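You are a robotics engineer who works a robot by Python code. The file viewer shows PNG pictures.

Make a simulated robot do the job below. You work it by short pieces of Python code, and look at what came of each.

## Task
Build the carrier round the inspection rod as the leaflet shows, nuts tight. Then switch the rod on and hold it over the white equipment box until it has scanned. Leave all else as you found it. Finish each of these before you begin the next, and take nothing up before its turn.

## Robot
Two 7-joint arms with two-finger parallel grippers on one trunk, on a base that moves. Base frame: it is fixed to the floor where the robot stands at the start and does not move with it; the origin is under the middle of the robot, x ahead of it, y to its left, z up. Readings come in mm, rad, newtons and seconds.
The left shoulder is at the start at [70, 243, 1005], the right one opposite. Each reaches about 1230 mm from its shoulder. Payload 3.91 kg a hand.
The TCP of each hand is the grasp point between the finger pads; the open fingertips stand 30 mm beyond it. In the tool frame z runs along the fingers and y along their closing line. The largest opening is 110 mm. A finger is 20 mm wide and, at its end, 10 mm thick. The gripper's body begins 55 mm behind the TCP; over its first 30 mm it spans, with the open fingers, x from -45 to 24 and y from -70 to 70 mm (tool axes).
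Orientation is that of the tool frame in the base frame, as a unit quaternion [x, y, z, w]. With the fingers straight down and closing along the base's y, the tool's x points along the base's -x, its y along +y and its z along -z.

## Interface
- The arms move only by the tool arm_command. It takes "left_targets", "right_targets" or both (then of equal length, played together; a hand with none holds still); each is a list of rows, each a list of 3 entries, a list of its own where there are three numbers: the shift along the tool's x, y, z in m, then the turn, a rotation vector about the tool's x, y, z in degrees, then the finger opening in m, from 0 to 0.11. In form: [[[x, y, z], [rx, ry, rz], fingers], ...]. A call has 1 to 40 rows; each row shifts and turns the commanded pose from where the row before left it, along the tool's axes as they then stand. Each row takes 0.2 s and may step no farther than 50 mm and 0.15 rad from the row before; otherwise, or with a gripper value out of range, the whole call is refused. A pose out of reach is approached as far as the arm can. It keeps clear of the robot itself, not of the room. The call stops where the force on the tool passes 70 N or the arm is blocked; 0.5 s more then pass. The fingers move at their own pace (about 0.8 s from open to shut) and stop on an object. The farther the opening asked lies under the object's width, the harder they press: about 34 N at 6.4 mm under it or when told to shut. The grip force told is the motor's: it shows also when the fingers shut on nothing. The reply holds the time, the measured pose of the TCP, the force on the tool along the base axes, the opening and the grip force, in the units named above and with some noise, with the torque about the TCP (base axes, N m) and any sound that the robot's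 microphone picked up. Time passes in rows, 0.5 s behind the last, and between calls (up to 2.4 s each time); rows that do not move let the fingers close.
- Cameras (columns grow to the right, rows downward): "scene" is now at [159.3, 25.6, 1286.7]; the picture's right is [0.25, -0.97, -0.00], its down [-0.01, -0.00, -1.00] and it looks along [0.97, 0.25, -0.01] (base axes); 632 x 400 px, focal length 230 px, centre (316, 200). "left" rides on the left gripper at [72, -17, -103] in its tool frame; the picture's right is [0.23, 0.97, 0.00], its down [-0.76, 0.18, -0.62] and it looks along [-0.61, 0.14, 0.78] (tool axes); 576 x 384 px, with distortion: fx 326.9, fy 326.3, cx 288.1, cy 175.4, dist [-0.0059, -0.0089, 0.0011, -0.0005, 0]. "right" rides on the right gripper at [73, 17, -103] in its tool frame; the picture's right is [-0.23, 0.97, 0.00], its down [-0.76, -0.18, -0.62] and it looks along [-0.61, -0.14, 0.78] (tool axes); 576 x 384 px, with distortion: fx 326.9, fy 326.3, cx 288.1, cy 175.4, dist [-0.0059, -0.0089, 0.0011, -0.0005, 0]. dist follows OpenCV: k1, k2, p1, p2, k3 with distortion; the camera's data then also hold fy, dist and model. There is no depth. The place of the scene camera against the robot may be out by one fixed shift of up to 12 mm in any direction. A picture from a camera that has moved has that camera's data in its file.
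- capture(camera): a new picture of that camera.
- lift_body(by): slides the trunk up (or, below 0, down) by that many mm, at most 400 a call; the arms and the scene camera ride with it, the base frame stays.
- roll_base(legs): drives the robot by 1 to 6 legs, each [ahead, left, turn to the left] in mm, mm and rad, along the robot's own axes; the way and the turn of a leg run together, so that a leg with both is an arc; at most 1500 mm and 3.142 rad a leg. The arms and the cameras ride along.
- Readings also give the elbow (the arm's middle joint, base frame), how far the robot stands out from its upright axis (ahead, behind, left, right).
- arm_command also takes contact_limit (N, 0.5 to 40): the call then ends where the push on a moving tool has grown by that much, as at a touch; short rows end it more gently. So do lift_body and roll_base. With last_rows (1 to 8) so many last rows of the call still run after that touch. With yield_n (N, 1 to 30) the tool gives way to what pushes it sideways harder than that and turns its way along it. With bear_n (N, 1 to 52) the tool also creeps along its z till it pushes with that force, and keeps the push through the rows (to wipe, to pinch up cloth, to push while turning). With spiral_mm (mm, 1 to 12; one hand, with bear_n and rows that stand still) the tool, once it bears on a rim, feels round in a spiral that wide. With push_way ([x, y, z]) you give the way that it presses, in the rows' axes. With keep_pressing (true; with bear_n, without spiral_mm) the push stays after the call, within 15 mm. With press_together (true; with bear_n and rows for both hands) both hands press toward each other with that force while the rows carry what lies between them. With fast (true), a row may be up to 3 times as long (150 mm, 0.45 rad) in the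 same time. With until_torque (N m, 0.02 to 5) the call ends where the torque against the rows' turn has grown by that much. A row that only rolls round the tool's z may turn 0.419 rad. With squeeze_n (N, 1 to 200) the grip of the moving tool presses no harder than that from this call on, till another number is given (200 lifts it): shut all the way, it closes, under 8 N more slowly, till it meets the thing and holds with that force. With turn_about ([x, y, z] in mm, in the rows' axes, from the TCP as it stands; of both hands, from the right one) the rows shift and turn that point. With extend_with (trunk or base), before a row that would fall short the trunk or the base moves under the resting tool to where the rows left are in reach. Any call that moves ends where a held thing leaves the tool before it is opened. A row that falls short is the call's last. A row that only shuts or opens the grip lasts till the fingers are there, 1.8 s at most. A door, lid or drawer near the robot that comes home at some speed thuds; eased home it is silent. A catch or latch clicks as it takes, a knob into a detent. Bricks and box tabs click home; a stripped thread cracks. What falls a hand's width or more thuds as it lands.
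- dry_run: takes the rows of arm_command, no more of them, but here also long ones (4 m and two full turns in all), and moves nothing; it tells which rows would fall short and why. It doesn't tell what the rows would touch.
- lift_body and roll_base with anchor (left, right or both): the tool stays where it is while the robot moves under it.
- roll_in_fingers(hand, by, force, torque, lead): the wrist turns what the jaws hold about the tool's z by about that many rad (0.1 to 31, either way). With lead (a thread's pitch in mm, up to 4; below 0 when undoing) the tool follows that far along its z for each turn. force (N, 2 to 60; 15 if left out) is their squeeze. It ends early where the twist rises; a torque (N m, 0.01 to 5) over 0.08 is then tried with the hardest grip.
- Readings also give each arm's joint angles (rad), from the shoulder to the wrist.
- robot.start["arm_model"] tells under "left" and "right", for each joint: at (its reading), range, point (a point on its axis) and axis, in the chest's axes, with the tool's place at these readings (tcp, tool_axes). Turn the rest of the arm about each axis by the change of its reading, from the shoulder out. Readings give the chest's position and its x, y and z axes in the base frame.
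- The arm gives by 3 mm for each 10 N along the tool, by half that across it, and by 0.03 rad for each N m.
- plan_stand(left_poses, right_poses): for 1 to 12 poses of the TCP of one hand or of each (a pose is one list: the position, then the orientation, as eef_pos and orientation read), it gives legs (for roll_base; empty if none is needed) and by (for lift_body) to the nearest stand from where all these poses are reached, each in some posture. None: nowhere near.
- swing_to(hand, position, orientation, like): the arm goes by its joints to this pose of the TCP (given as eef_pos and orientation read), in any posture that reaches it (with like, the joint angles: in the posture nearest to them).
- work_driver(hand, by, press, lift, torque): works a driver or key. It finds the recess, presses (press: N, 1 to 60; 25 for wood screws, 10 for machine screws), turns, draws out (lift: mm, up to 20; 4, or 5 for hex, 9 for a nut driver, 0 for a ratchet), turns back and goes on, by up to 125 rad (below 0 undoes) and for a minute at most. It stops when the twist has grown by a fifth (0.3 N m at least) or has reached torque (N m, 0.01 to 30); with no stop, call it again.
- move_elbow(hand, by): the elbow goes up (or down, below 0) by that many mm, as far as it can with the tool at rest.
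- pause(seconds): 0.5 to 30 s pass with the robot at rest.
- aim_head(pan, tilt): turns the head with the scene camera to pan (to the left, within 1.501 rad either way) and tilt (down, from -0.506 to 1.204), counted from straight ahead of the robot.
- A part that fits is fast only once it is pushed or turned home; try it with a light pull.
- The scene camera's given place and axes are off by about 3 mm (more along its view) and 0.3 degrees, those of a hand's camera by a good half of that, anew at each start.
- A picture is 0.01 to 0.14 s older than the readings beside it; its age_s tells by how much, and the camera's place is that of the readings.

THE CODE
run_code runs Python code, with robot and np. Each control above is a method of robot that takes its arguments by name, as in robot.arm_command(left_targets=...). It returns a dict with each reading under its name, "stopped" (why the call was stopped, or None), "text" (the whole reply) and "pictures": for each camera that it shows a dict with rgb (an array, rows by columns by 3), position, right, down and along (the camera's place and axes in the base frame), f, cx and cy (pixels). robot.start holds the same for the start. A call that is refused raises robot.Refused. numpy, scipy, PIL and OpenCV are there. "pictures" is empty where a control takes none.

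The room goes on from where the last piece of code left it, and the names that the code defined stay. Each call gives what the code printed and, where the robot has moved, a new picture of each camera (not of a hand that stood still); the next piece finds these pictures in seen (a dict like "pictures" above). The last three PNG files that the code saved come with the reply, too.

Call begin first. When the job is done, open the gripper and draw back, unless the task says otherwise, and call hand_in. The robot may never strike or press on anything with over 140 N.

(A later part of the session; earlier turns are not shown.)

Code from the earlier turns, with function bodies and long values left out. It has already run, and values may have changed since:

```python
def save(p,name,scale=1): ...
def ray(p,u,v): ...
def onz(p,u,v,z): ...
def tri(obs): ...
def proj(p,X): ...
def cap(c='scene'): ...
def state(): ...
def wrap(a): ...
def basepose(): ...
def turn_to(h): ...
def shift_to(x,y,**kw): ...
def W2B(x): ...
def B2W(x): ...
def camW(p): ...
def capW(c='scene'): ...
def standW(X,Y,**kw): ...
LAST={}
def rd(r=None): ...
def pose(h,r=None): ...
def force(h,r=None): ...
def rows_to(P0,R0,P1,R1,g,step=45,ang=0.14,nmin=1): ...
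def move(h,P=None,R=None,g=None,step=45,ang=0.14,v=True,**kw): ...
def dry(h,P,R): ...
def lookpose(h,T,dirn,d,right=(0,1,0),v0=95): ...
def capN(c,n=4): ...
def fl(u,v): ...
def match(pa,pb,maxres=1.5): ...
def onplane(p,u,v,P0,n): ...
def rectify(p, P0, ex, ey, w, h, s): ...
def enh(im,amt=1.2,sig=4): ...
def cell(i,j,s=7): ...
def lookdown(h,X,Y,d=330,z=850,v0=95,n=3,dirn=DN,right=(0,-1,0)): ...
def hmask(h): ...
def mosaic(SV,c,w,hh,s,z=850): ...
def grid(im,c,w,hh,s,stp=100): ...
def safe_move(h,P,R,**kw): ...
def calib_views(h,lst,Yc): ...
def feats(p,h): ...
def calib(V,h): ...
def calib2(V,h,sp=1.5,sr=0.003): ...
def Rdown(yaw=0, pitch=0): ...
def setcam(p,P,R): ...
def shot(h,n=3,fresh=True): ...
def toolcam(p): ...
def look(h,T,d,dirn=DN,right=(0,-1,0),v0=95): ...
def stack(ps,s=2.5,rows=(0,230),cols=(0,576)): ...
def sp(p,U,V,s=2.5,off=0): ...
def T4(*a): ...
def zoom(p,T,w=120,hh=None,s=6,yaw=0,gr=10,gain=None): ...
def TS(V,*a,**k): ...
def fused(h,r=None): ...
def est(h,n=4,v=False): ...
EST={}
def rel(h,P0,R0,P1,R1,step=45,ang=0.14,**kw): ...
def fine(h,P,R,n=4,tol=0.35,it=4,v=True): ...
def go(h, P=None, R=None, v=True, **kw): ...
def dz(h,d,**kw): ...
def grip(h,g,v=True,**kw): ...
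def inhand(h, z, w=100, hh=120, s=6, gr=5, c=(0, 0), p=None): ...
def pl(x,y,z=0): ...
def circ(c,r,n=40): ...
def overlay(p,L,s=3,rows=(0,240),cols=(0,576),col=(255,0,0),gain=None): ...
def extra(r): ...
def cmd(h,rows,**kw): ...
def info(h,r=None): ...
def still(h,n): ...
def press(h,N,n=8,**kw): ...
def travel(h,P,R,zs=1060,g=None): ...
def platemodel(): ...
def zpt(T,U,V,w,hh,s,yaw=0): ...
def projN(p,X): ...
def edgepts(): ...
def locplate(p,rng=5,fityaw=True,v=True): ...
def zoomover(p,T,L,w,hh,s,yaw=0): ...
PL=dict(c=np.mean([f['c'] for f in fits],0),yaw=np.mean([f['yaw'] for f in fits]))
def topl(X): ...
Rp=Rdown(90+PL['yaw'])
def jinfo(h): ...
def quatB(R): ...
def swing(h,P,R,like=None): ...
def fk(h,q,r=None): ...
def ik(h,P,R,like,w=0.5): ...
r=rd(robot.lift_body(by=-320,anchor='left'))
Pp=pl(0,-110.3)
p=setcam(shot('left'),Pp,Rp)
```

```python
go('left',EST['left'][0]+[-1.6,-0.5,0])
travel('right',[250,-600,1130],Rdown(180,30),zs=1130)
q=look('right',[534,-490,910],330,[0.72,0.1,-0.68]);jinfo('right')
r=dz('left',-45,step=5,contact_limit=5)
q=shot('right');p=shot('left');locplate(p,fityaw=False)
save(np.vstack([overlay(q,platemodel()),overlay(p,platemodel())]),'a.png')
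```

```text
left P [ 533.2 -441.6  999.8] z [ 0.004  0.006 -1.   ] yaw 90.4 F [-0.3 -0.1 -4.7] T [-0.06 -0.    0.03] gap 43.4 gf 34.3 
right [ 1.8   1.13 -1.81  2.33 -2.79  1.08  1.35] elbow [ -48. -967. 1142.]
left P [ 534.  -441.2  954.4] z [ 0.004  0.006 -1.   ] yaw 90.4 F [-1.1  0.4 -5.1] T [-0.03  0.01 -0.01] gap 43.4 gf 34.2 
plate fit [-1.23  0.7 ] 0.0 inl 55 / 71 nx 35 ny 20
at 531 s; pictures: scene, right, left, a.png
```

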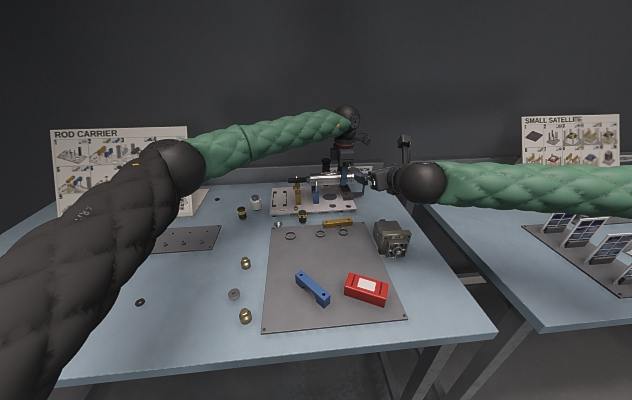

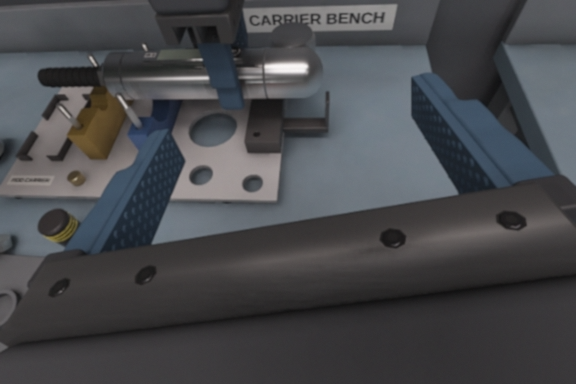

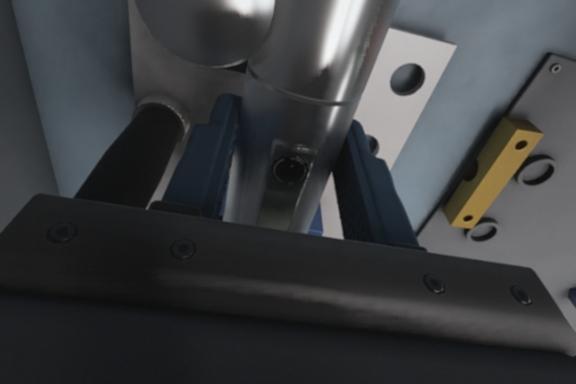

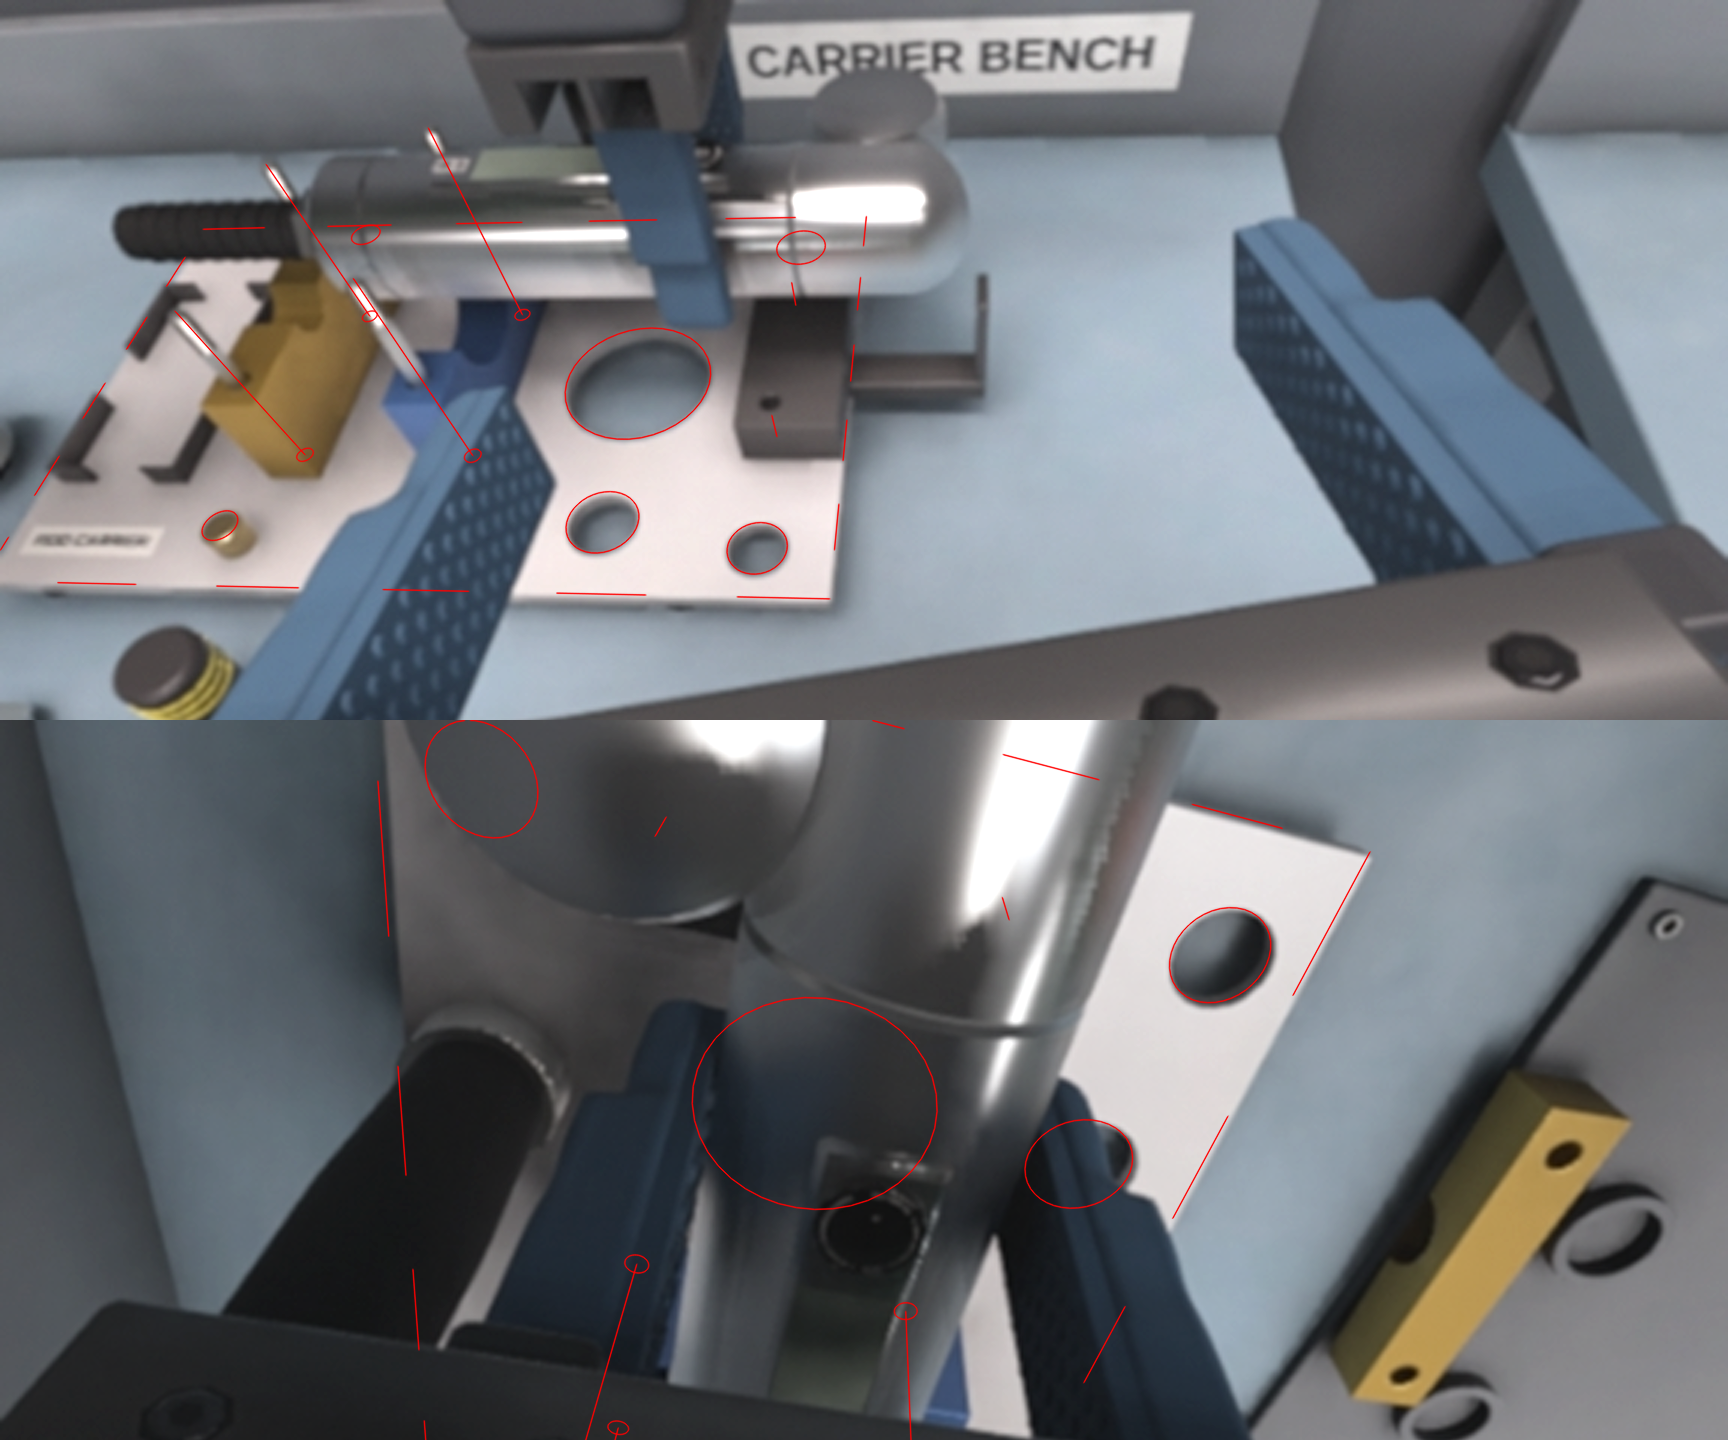

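```python
X0=np.array([534.5,0,0]);nx=np.array([1.,0,0])
print('nose',topl(onplane(*sp(q,971,212,3),X0,nx)),'stop',topl(onplane(*sp(q,977,295,3),X0,nx)),'tail',topl(onplane(*sp(q,115,232,3),X0,nx)))
r=dz('left',-38,step=3,contact_limit=6)
q=shot('right');save(overlay(q,[]),'a.png')
```

```text
nose [  -0.9 -192.4   76.4] stop [  -1.  -194.8   43. ] tail [ 0.9 88.5 73.7]
   >> stopped in row 13 (left hand): the force on the tool changed by as much as was asked; the commanded pose now lies on the row's line, as far along as the tool got
left P [ 534.6 -441.6  922.5] z [ 0.008  0.003 -1.   ] yaw 90.4 F [ 0.5  0.3 -2.8] T [-0.08  0.    0.01] gap 43.4 gf 33.8 STOP
at 535 s; pictures: scene, left, a.png
```

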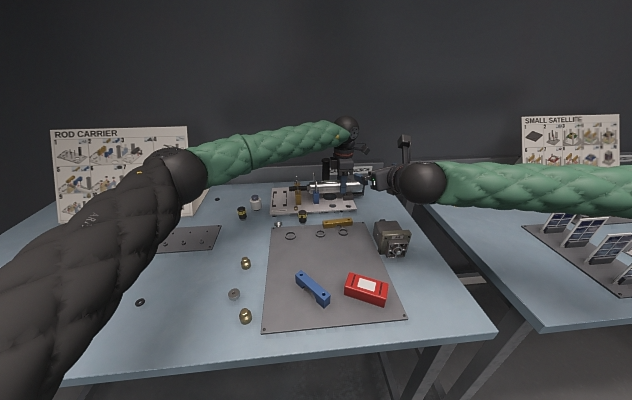

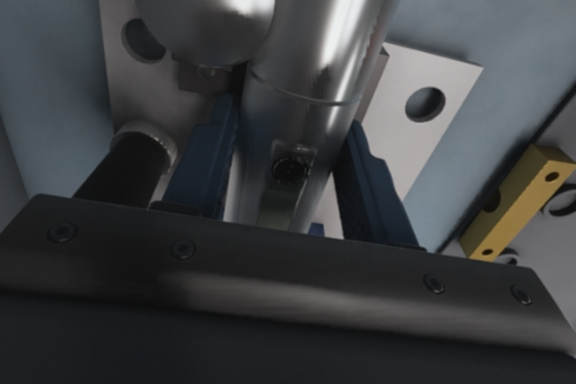

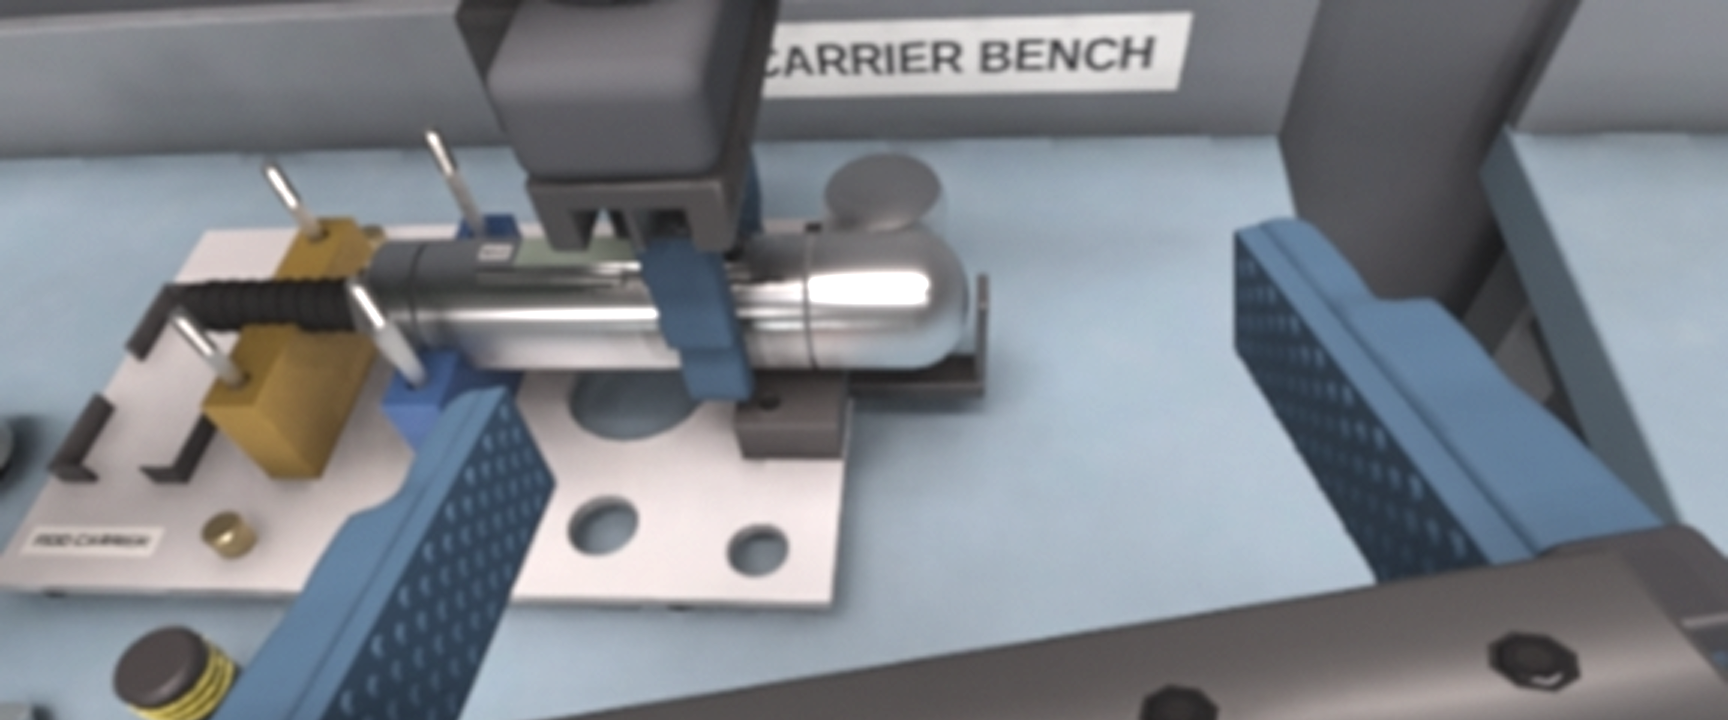

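```python
go('left',EST['left'][0]+[0,-1,0.3])
press('left',7)
grip('left',0.058)
q=shot('right');p=shot('left')
dz('left',110,step=15)
q2=shot('right');p2=shot('left')
save(np.vstack([overlay(q,[]),overlay(q2,[])]),'a.png');save(np.vstack([overlay(p,[]),overlay(p2,platemodel())]),'b.png')
```

```text
left P [ 532.6 -444.2  920.4] z [ 0.006  0.006 -1.   ] yaw 90.2 F [ 0.2  1.  -3.8] T [-0.09  0.02  0.  ] gap 43.4 gf 34.5 
left P [ 532.9 -444.4  920.2] z [ 0.006  0.006 -1.   ] yaw 90.4 F [-1.1 -0.   3.1] T [ 0.15 -0.03  0.01] gap 43.4 gf 34.5 
left P [ 530.8 -443.7  923.1] z [ 0.004  0.004 -1.   ] yaw 90.2 F [-0.8  0.  -0.7] T [-0.   -0.01  0.  ] gap 58.3 gf 0.0 
left P [ 533.5 -444.6 1029.5] z [ 0.004  0.004 -1.   ] yaw 90.2 F [-0.  -0.2 -1.3] T [0.01 0.02 0.01] gap 58.3 gf 0.1
at 543 s; pictures: scene, left, a.png, b.png
```

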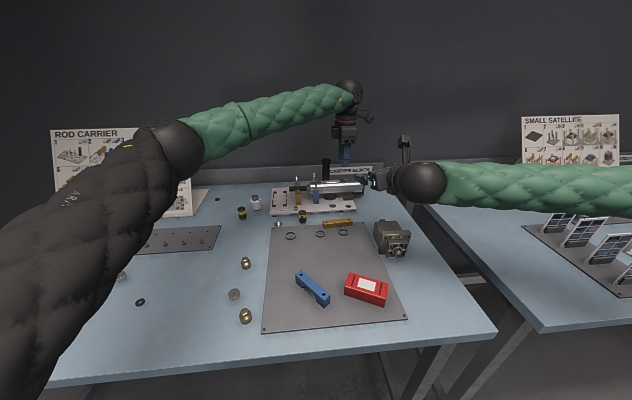

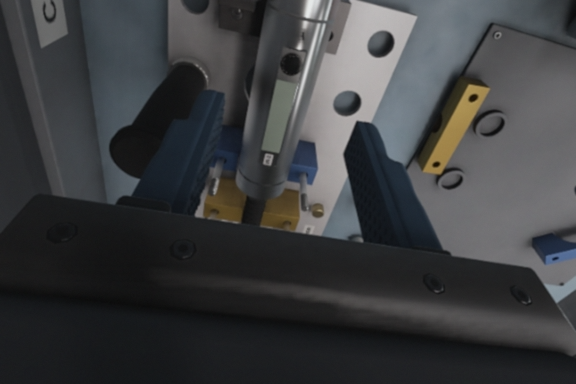

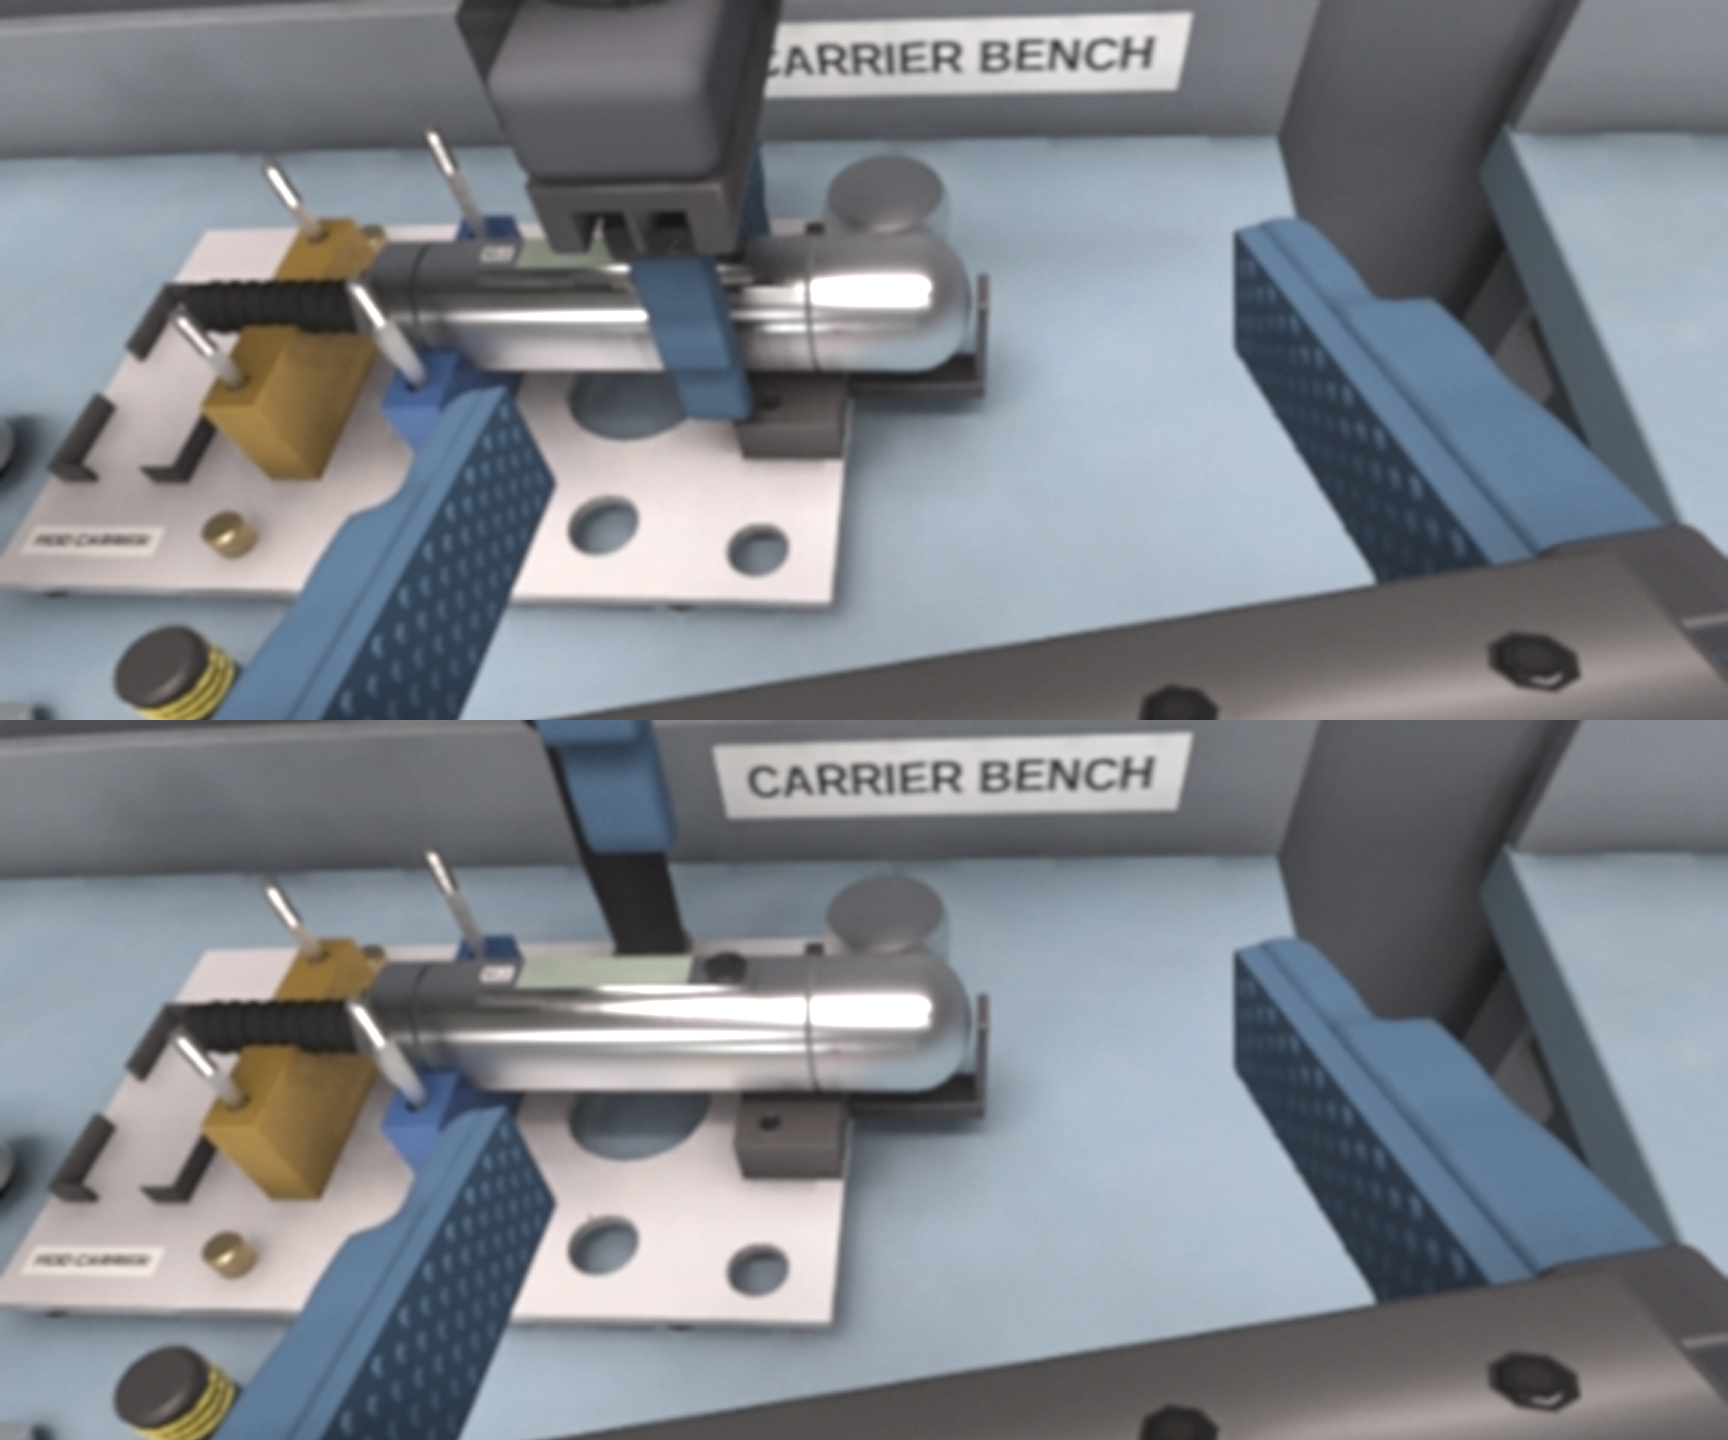

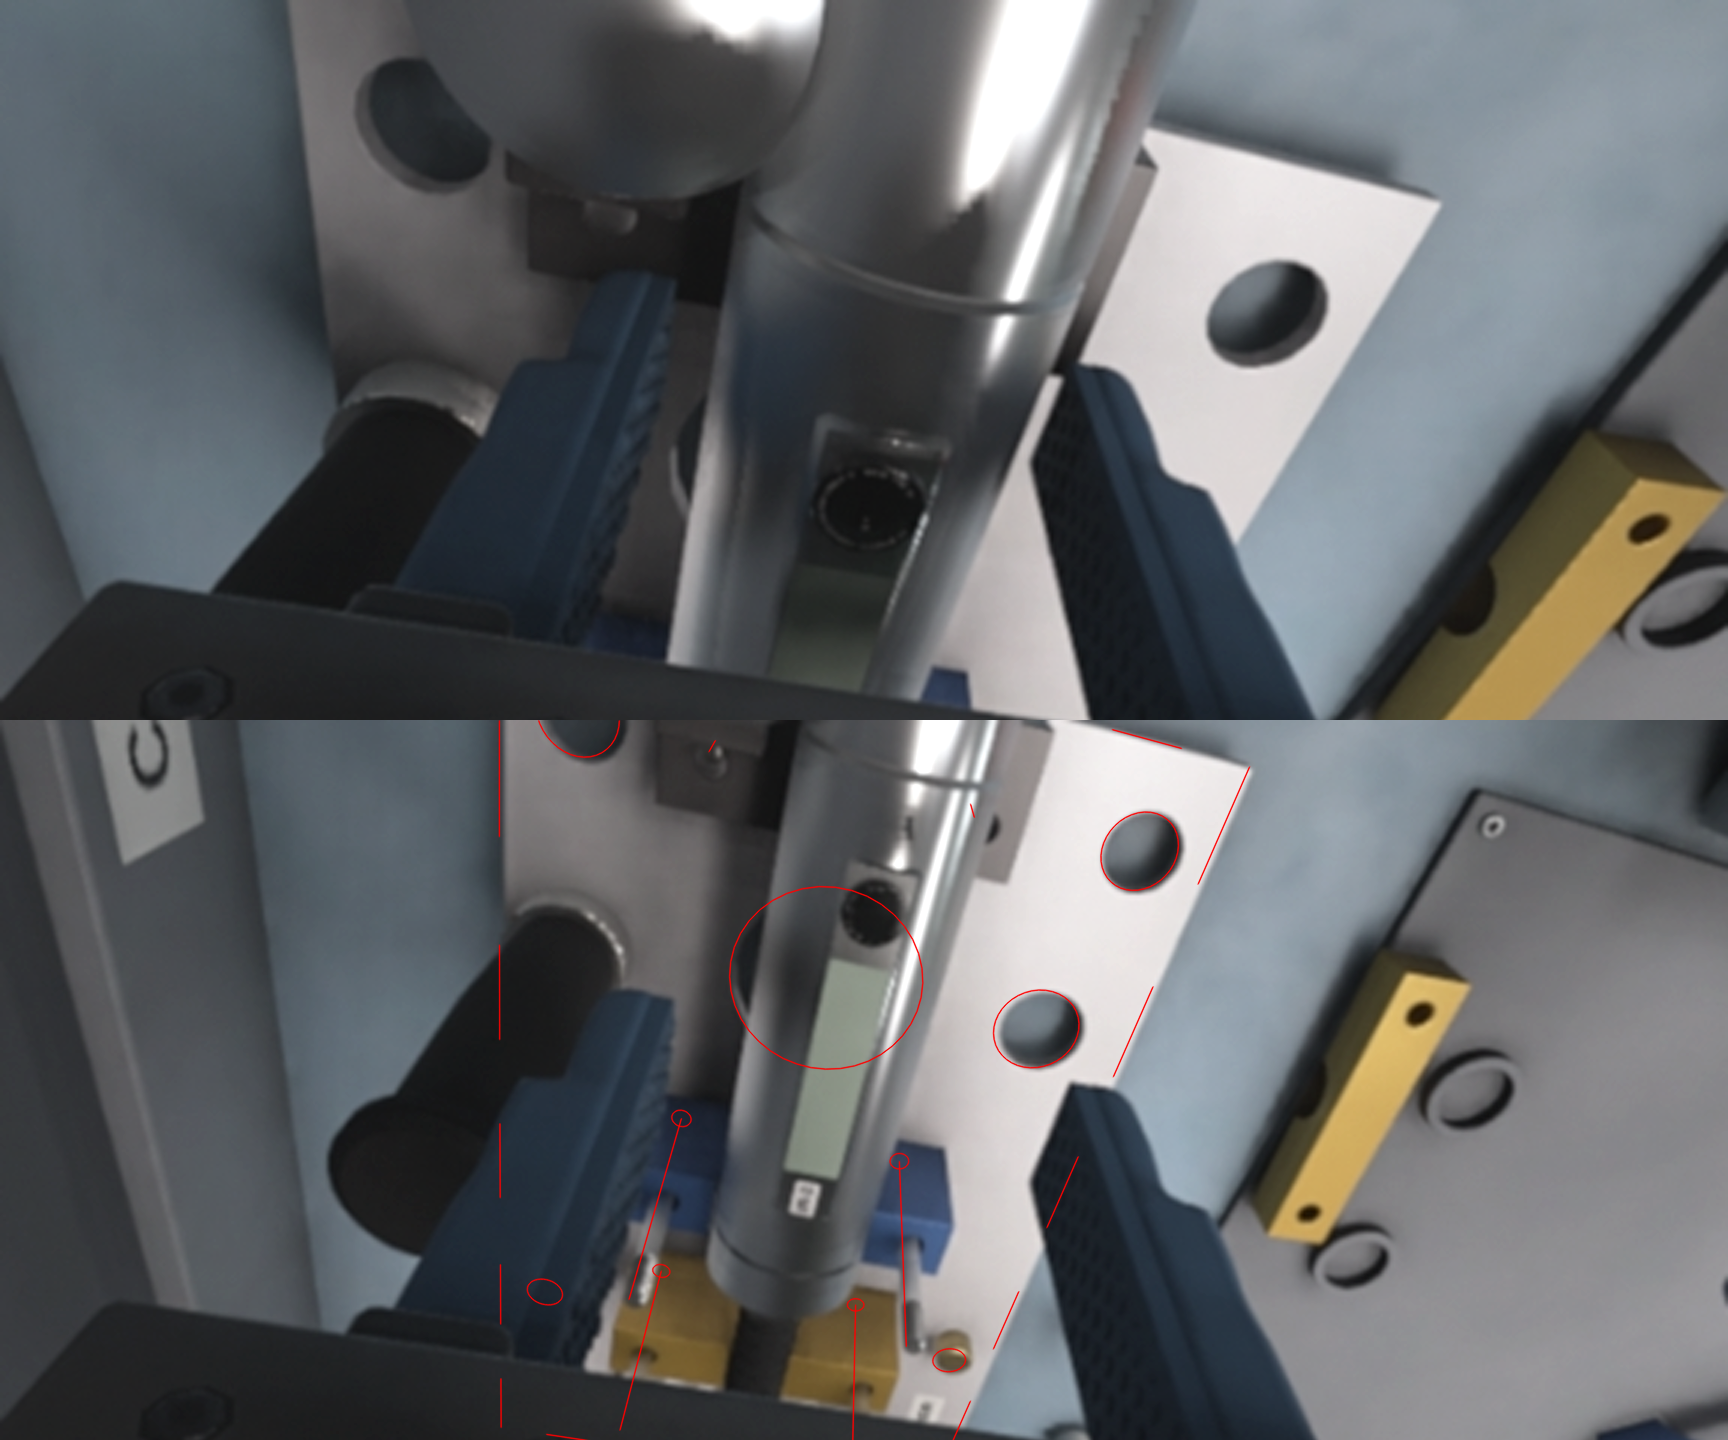

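```python
travel('left',[350,20,1120],Rdown(150),zs=1100);jinfo('left')
EST['right']=fused('right');go('right',[330,-480,1120],Rdown(180))
CV=[look('right',[368,-397,865],230),look('right',[368,-397,865],240,[-0.45,0,-0.9]),look('right',[368,-397,865],240,[0.1,0.45,-0.9],right=[1,0,0])]
save(stack(CV),'a.png')
```

```text
left [ 1.82  0.92 -1.45  1.86 -1.34  1.83  0.46] elbow [  47.  400. 1179.]
right P [ 328.5 -479.2 1119.9] z [ 0.     0.006 -1.   ] yaw -179.9 F [-0.1  0.9  0.7] T [0.01 0.01 0.05] gap 109.9 gf 0.1
at 560 s; pictures: scene, right, left, a.png
```

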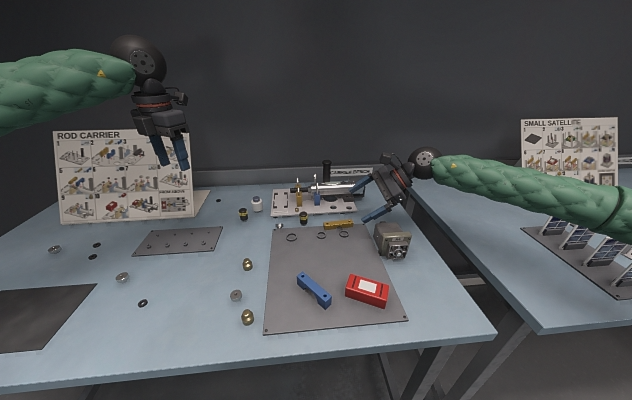

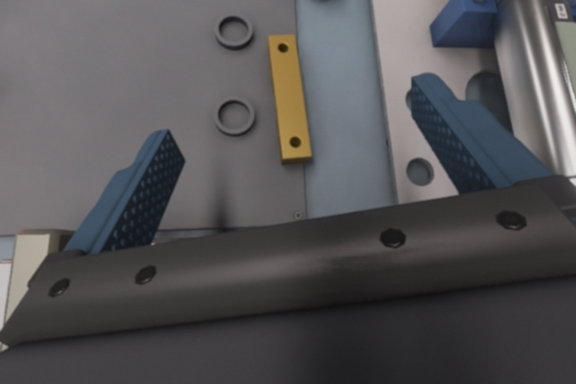

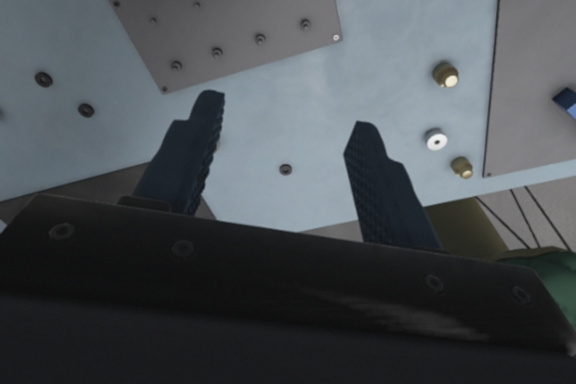

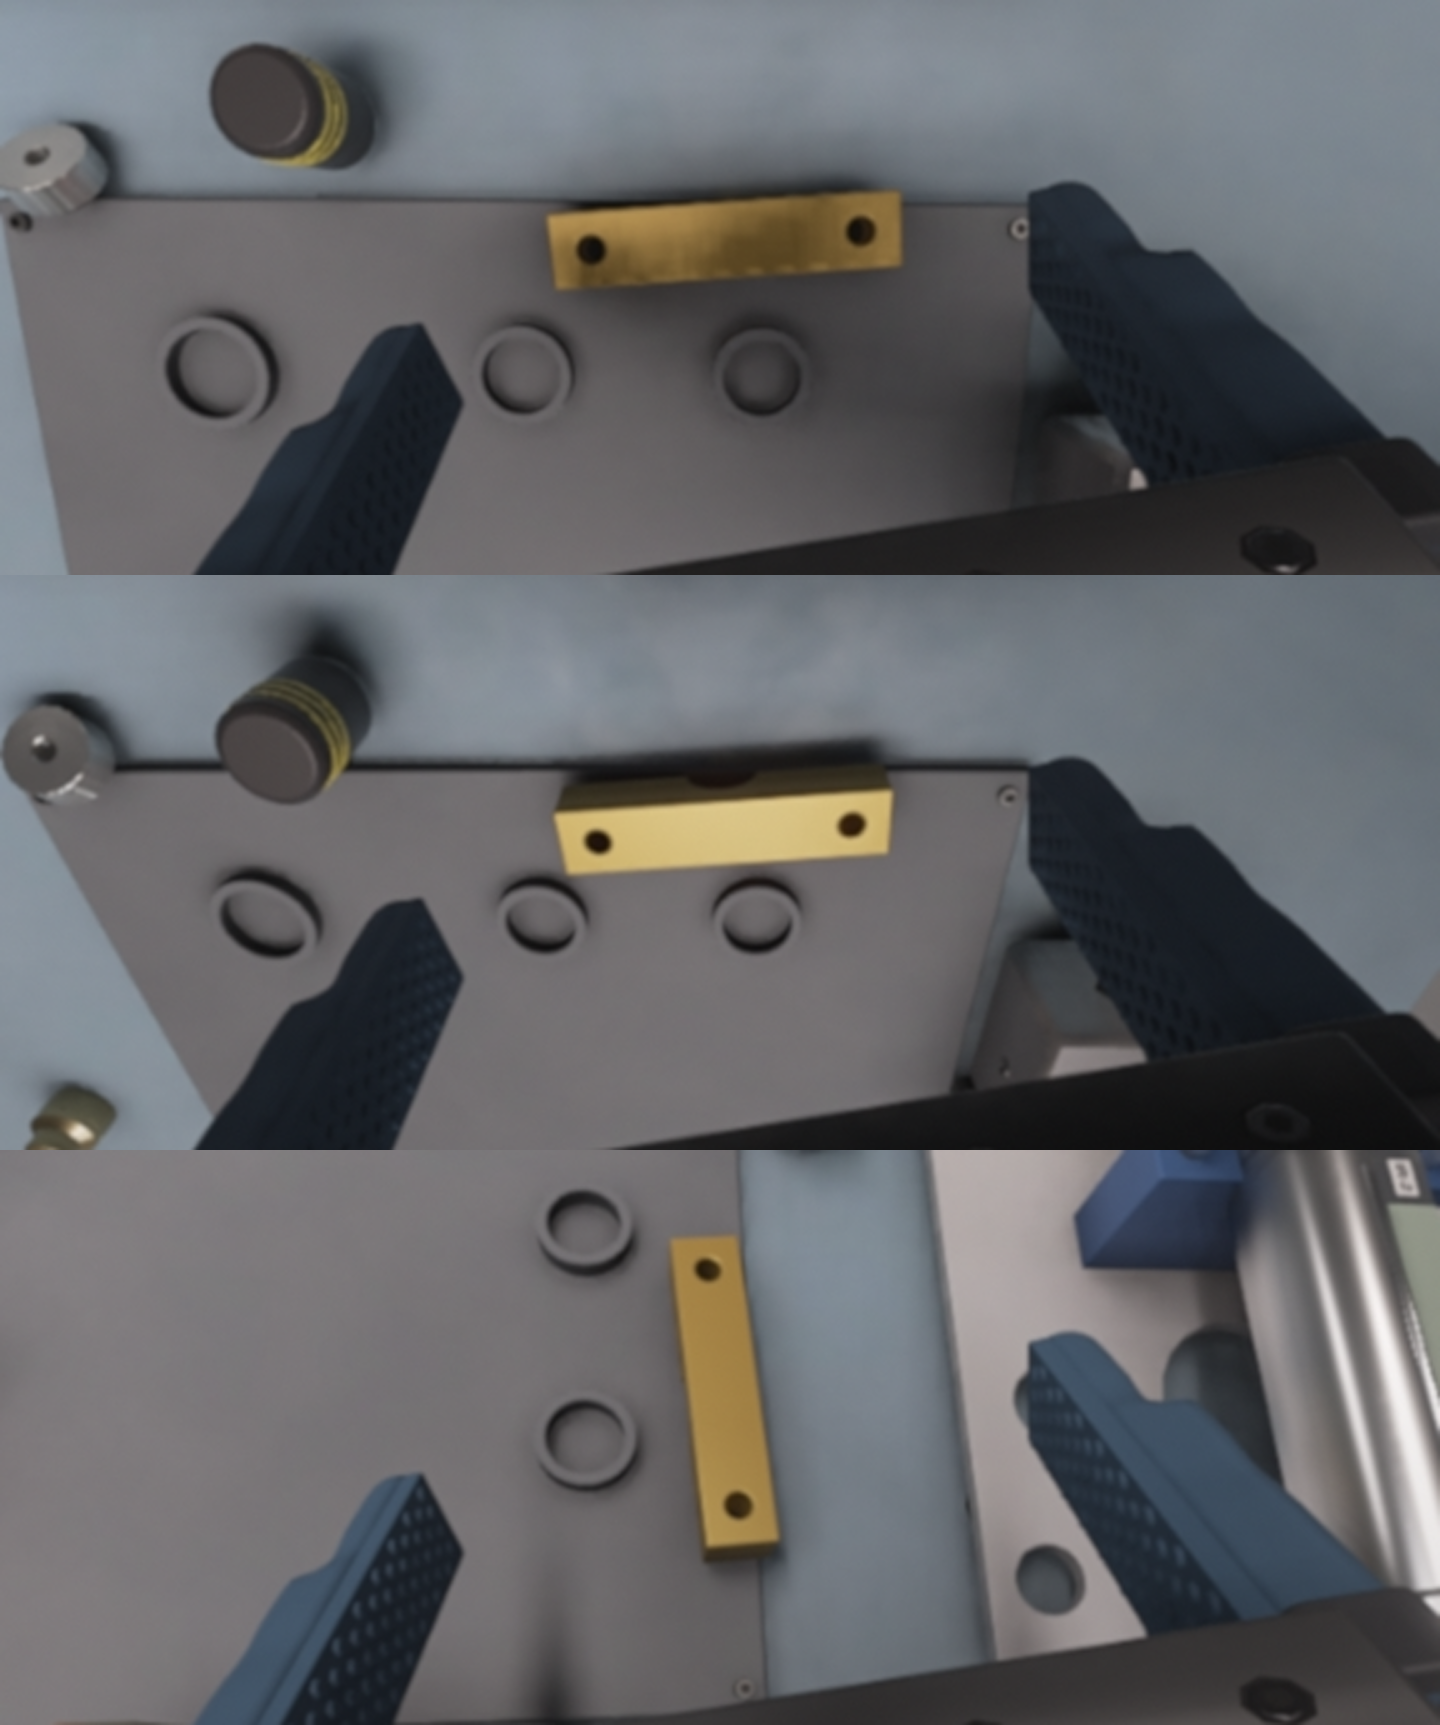

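```python
h1=TS(CV,(591,249),(598,841),(707,1269));h2=TS(CV,(861,231),(852,825),(738,1505));print(np.linalg.norm(h1-h2))
c=[TS(CV,(547,215),(555,813),(737,1236)),TS(CV,(900,191),(893,790),(779,1542)),TS(CV,(902,266),(888,853),(705,1549)),TS(CV,(556,290),(567,874),(670,1240))]
print(np.linalg.norm(c[0]-c[1]))
print('screw');TS(CV,(1020,228),(1009,796),(745,1688))
print('lamp top');TS(CV,(259,97),(268,751));print('nut top');TS(CV,(37,156),(43,747))
YC=dict(c=(h1+h2)/2,yaw=np.degrees(np.arctan2(*(h2-h1)[1::-1])));print(YC)
Rg=Rdown(180+YC['yaw']+90);Pg=YC['c'].copy();Pg[2]=935
EST['right']=fused('right');go('right',[350,-430,1060],Rdown(200))
travel('right',Pg,Rg,zs=1040,g=0.108);fine('right',Pg,Rg);jinfo('right')
p=setcam(shot('right'),Pg,Rg)
save(zoom(p,YC['c'],160,80,7,YC['yaw']+90,gr=5),'a.png')
```

```text
[ 366.  -363.2  873.7] [0.1, 0.8, 0.7]
[ 370.9 -434.   873.8] [0.2, 0.5, 0.4]
70.94715556161732
[ 374.9 -352.3  874.1] [0.4, 0.8, 0.5]
[ 381.1 -444.1  873.2] [0.3, 0.3, 0.2]
[ 361.6 -445.5  872.6] [0.1, 0.2, 0.3]
[ 355.5 -353.4  873.4] [0.3, 0.5, 0.4]
91.92961419338855
screw
[ 372.  -481.3  858.2] [0.2, 0.4, 0.3]
lamp top
[ 400.7 -290.7  891.8] [0.6, 0.6]
nut top
[ 390.7 -212.7  862.8] [0.4, 0.4]
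{'c': array([ 368.447, -398.577,  873.743]), 'yaw': np.float64(-86.07159573901268)}
right P [ 348.2 -431.5 1059.8] z [-0.001 -0.002 -1.   ] yaw -159.5 F [ 0.7  0.2 -0.2] T [-0.   -0.02 -0.01] gap 109.9 gf 0.0 
fine 3 [-0.58 -0.45 -0.13] 0.45
right [ 1.81  0.74 -1.8   1.9  -1.43  1.45  1.05] elbow [ 109. -834. 1184.]
at 580 s; pictures: scene, right, a.png
```

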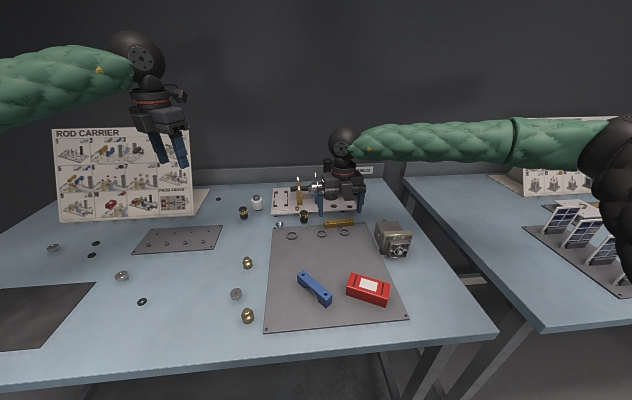

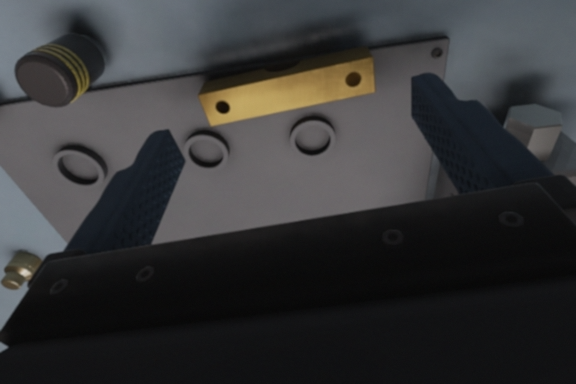

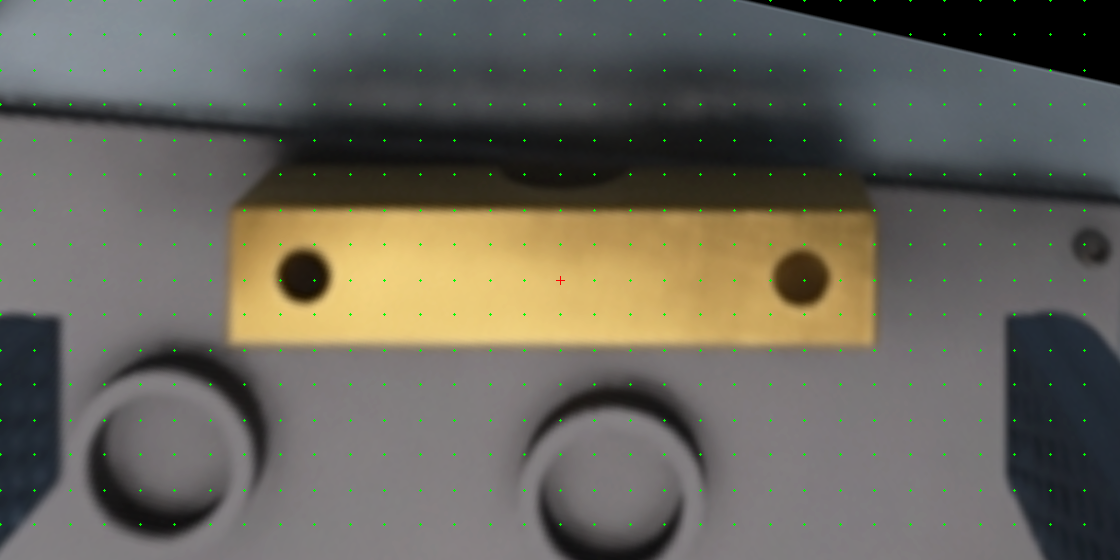

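```python
def toolshift(h,x=0,y=0,z=0): return EST[h][0]+EST[h][1]@np.array([x,y,z])
go('right',toolshift('right',0.4,-1.1,45),step=8,contact_limit=8)
grip('right',0.0);zg=fused('right')[0][2];print(zg)
dz('right',60,step=15)
save(inhand('right',zg-873.7,130,70,s=9),'a.png')
```

```text
right P [ 367.9 -398.1  890.1] z [ 0.  0. -1.] yaw -175.9 F [0.2 0.2 0.4] T [ 0.    0.   -0.05] gap 109.9 gf 0.1 
right P [ 367.9 -398.   889.8] z [-0.003  0.    -1.   ] yaw -175.9 F [ 0.4 -0.6  0.1] T [ 0.03 -0.01  0.  ] gap 92.8 gf 33.6 
889.984087292698
right P [ 367.8 -396.5  947.9] z [-0.001  0.001 -1.   ] yaw -175.7 F [ 0.2 -0.  -1.2] T [-0.03  0.   -0.01] gap 92.8 gf 33.7
at 585 s; pictures: scene, right, a.png
```

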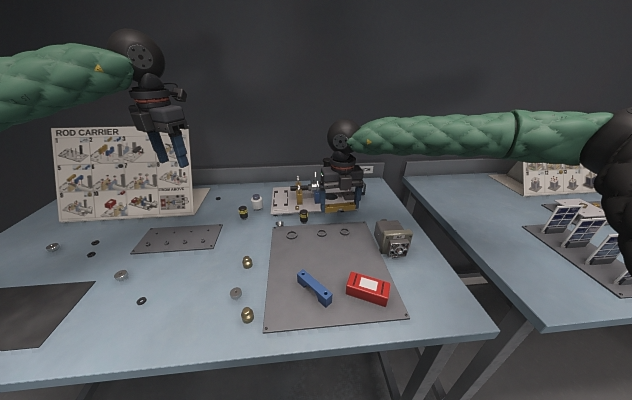

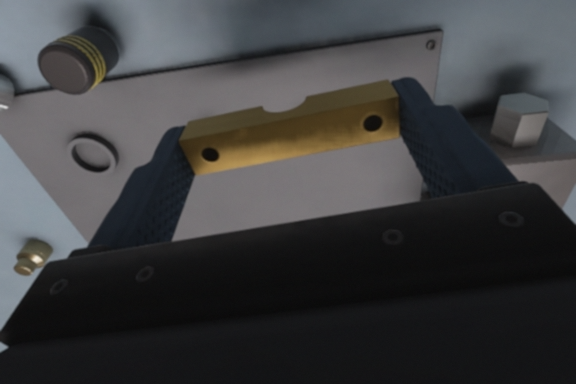

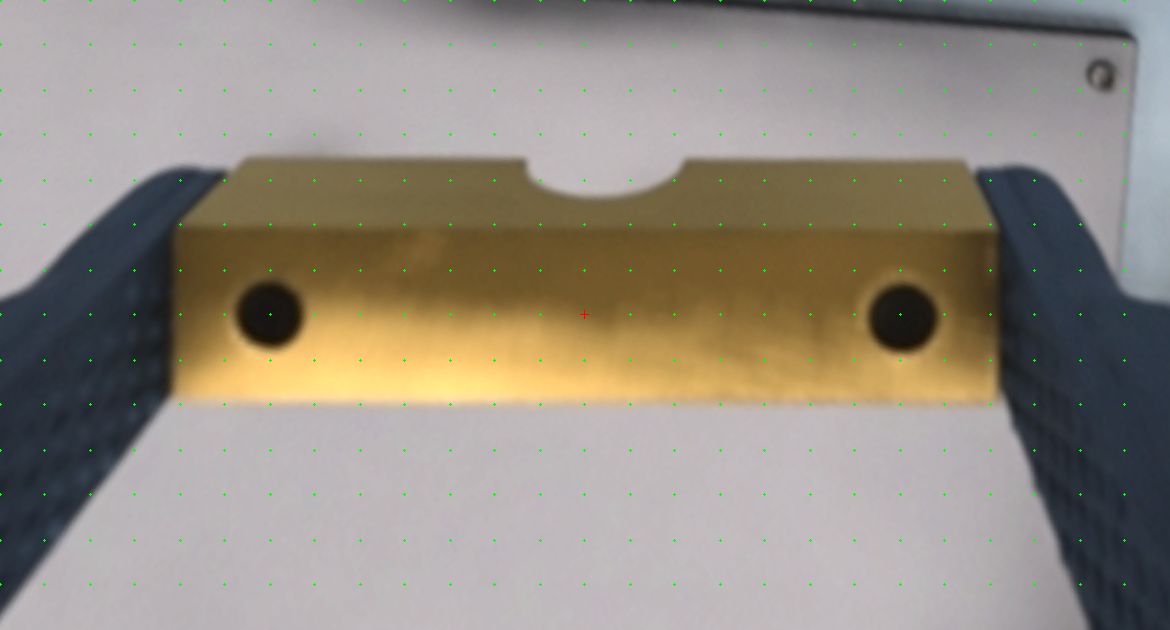

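```python
Rp=Rdown(270+PL['yaw']);Pp=pl(0,49.8+0.7);Pp[2]=980
travel('right',Pp,Rp,zs=1060);fine('right',Pp,Rp);jinfo('right')
p=setcam(shot('right'),Pp,Rp);locplate(p);save(overlay(p,platemodel()),'a.png')
```

```text
fine 0 [-0.3  -0.7   0.75] 0.26
right [ 1.73  0.4  -1.66  1.37 -1.44  1.56 -0.62] elbow [ 202. -672. 1173.]
plate fit [-1.49  0.6 ] -0.24 inl 54 / 74 nx 50 ny 4
at 594 s; pictures: scene, right, a.png
```

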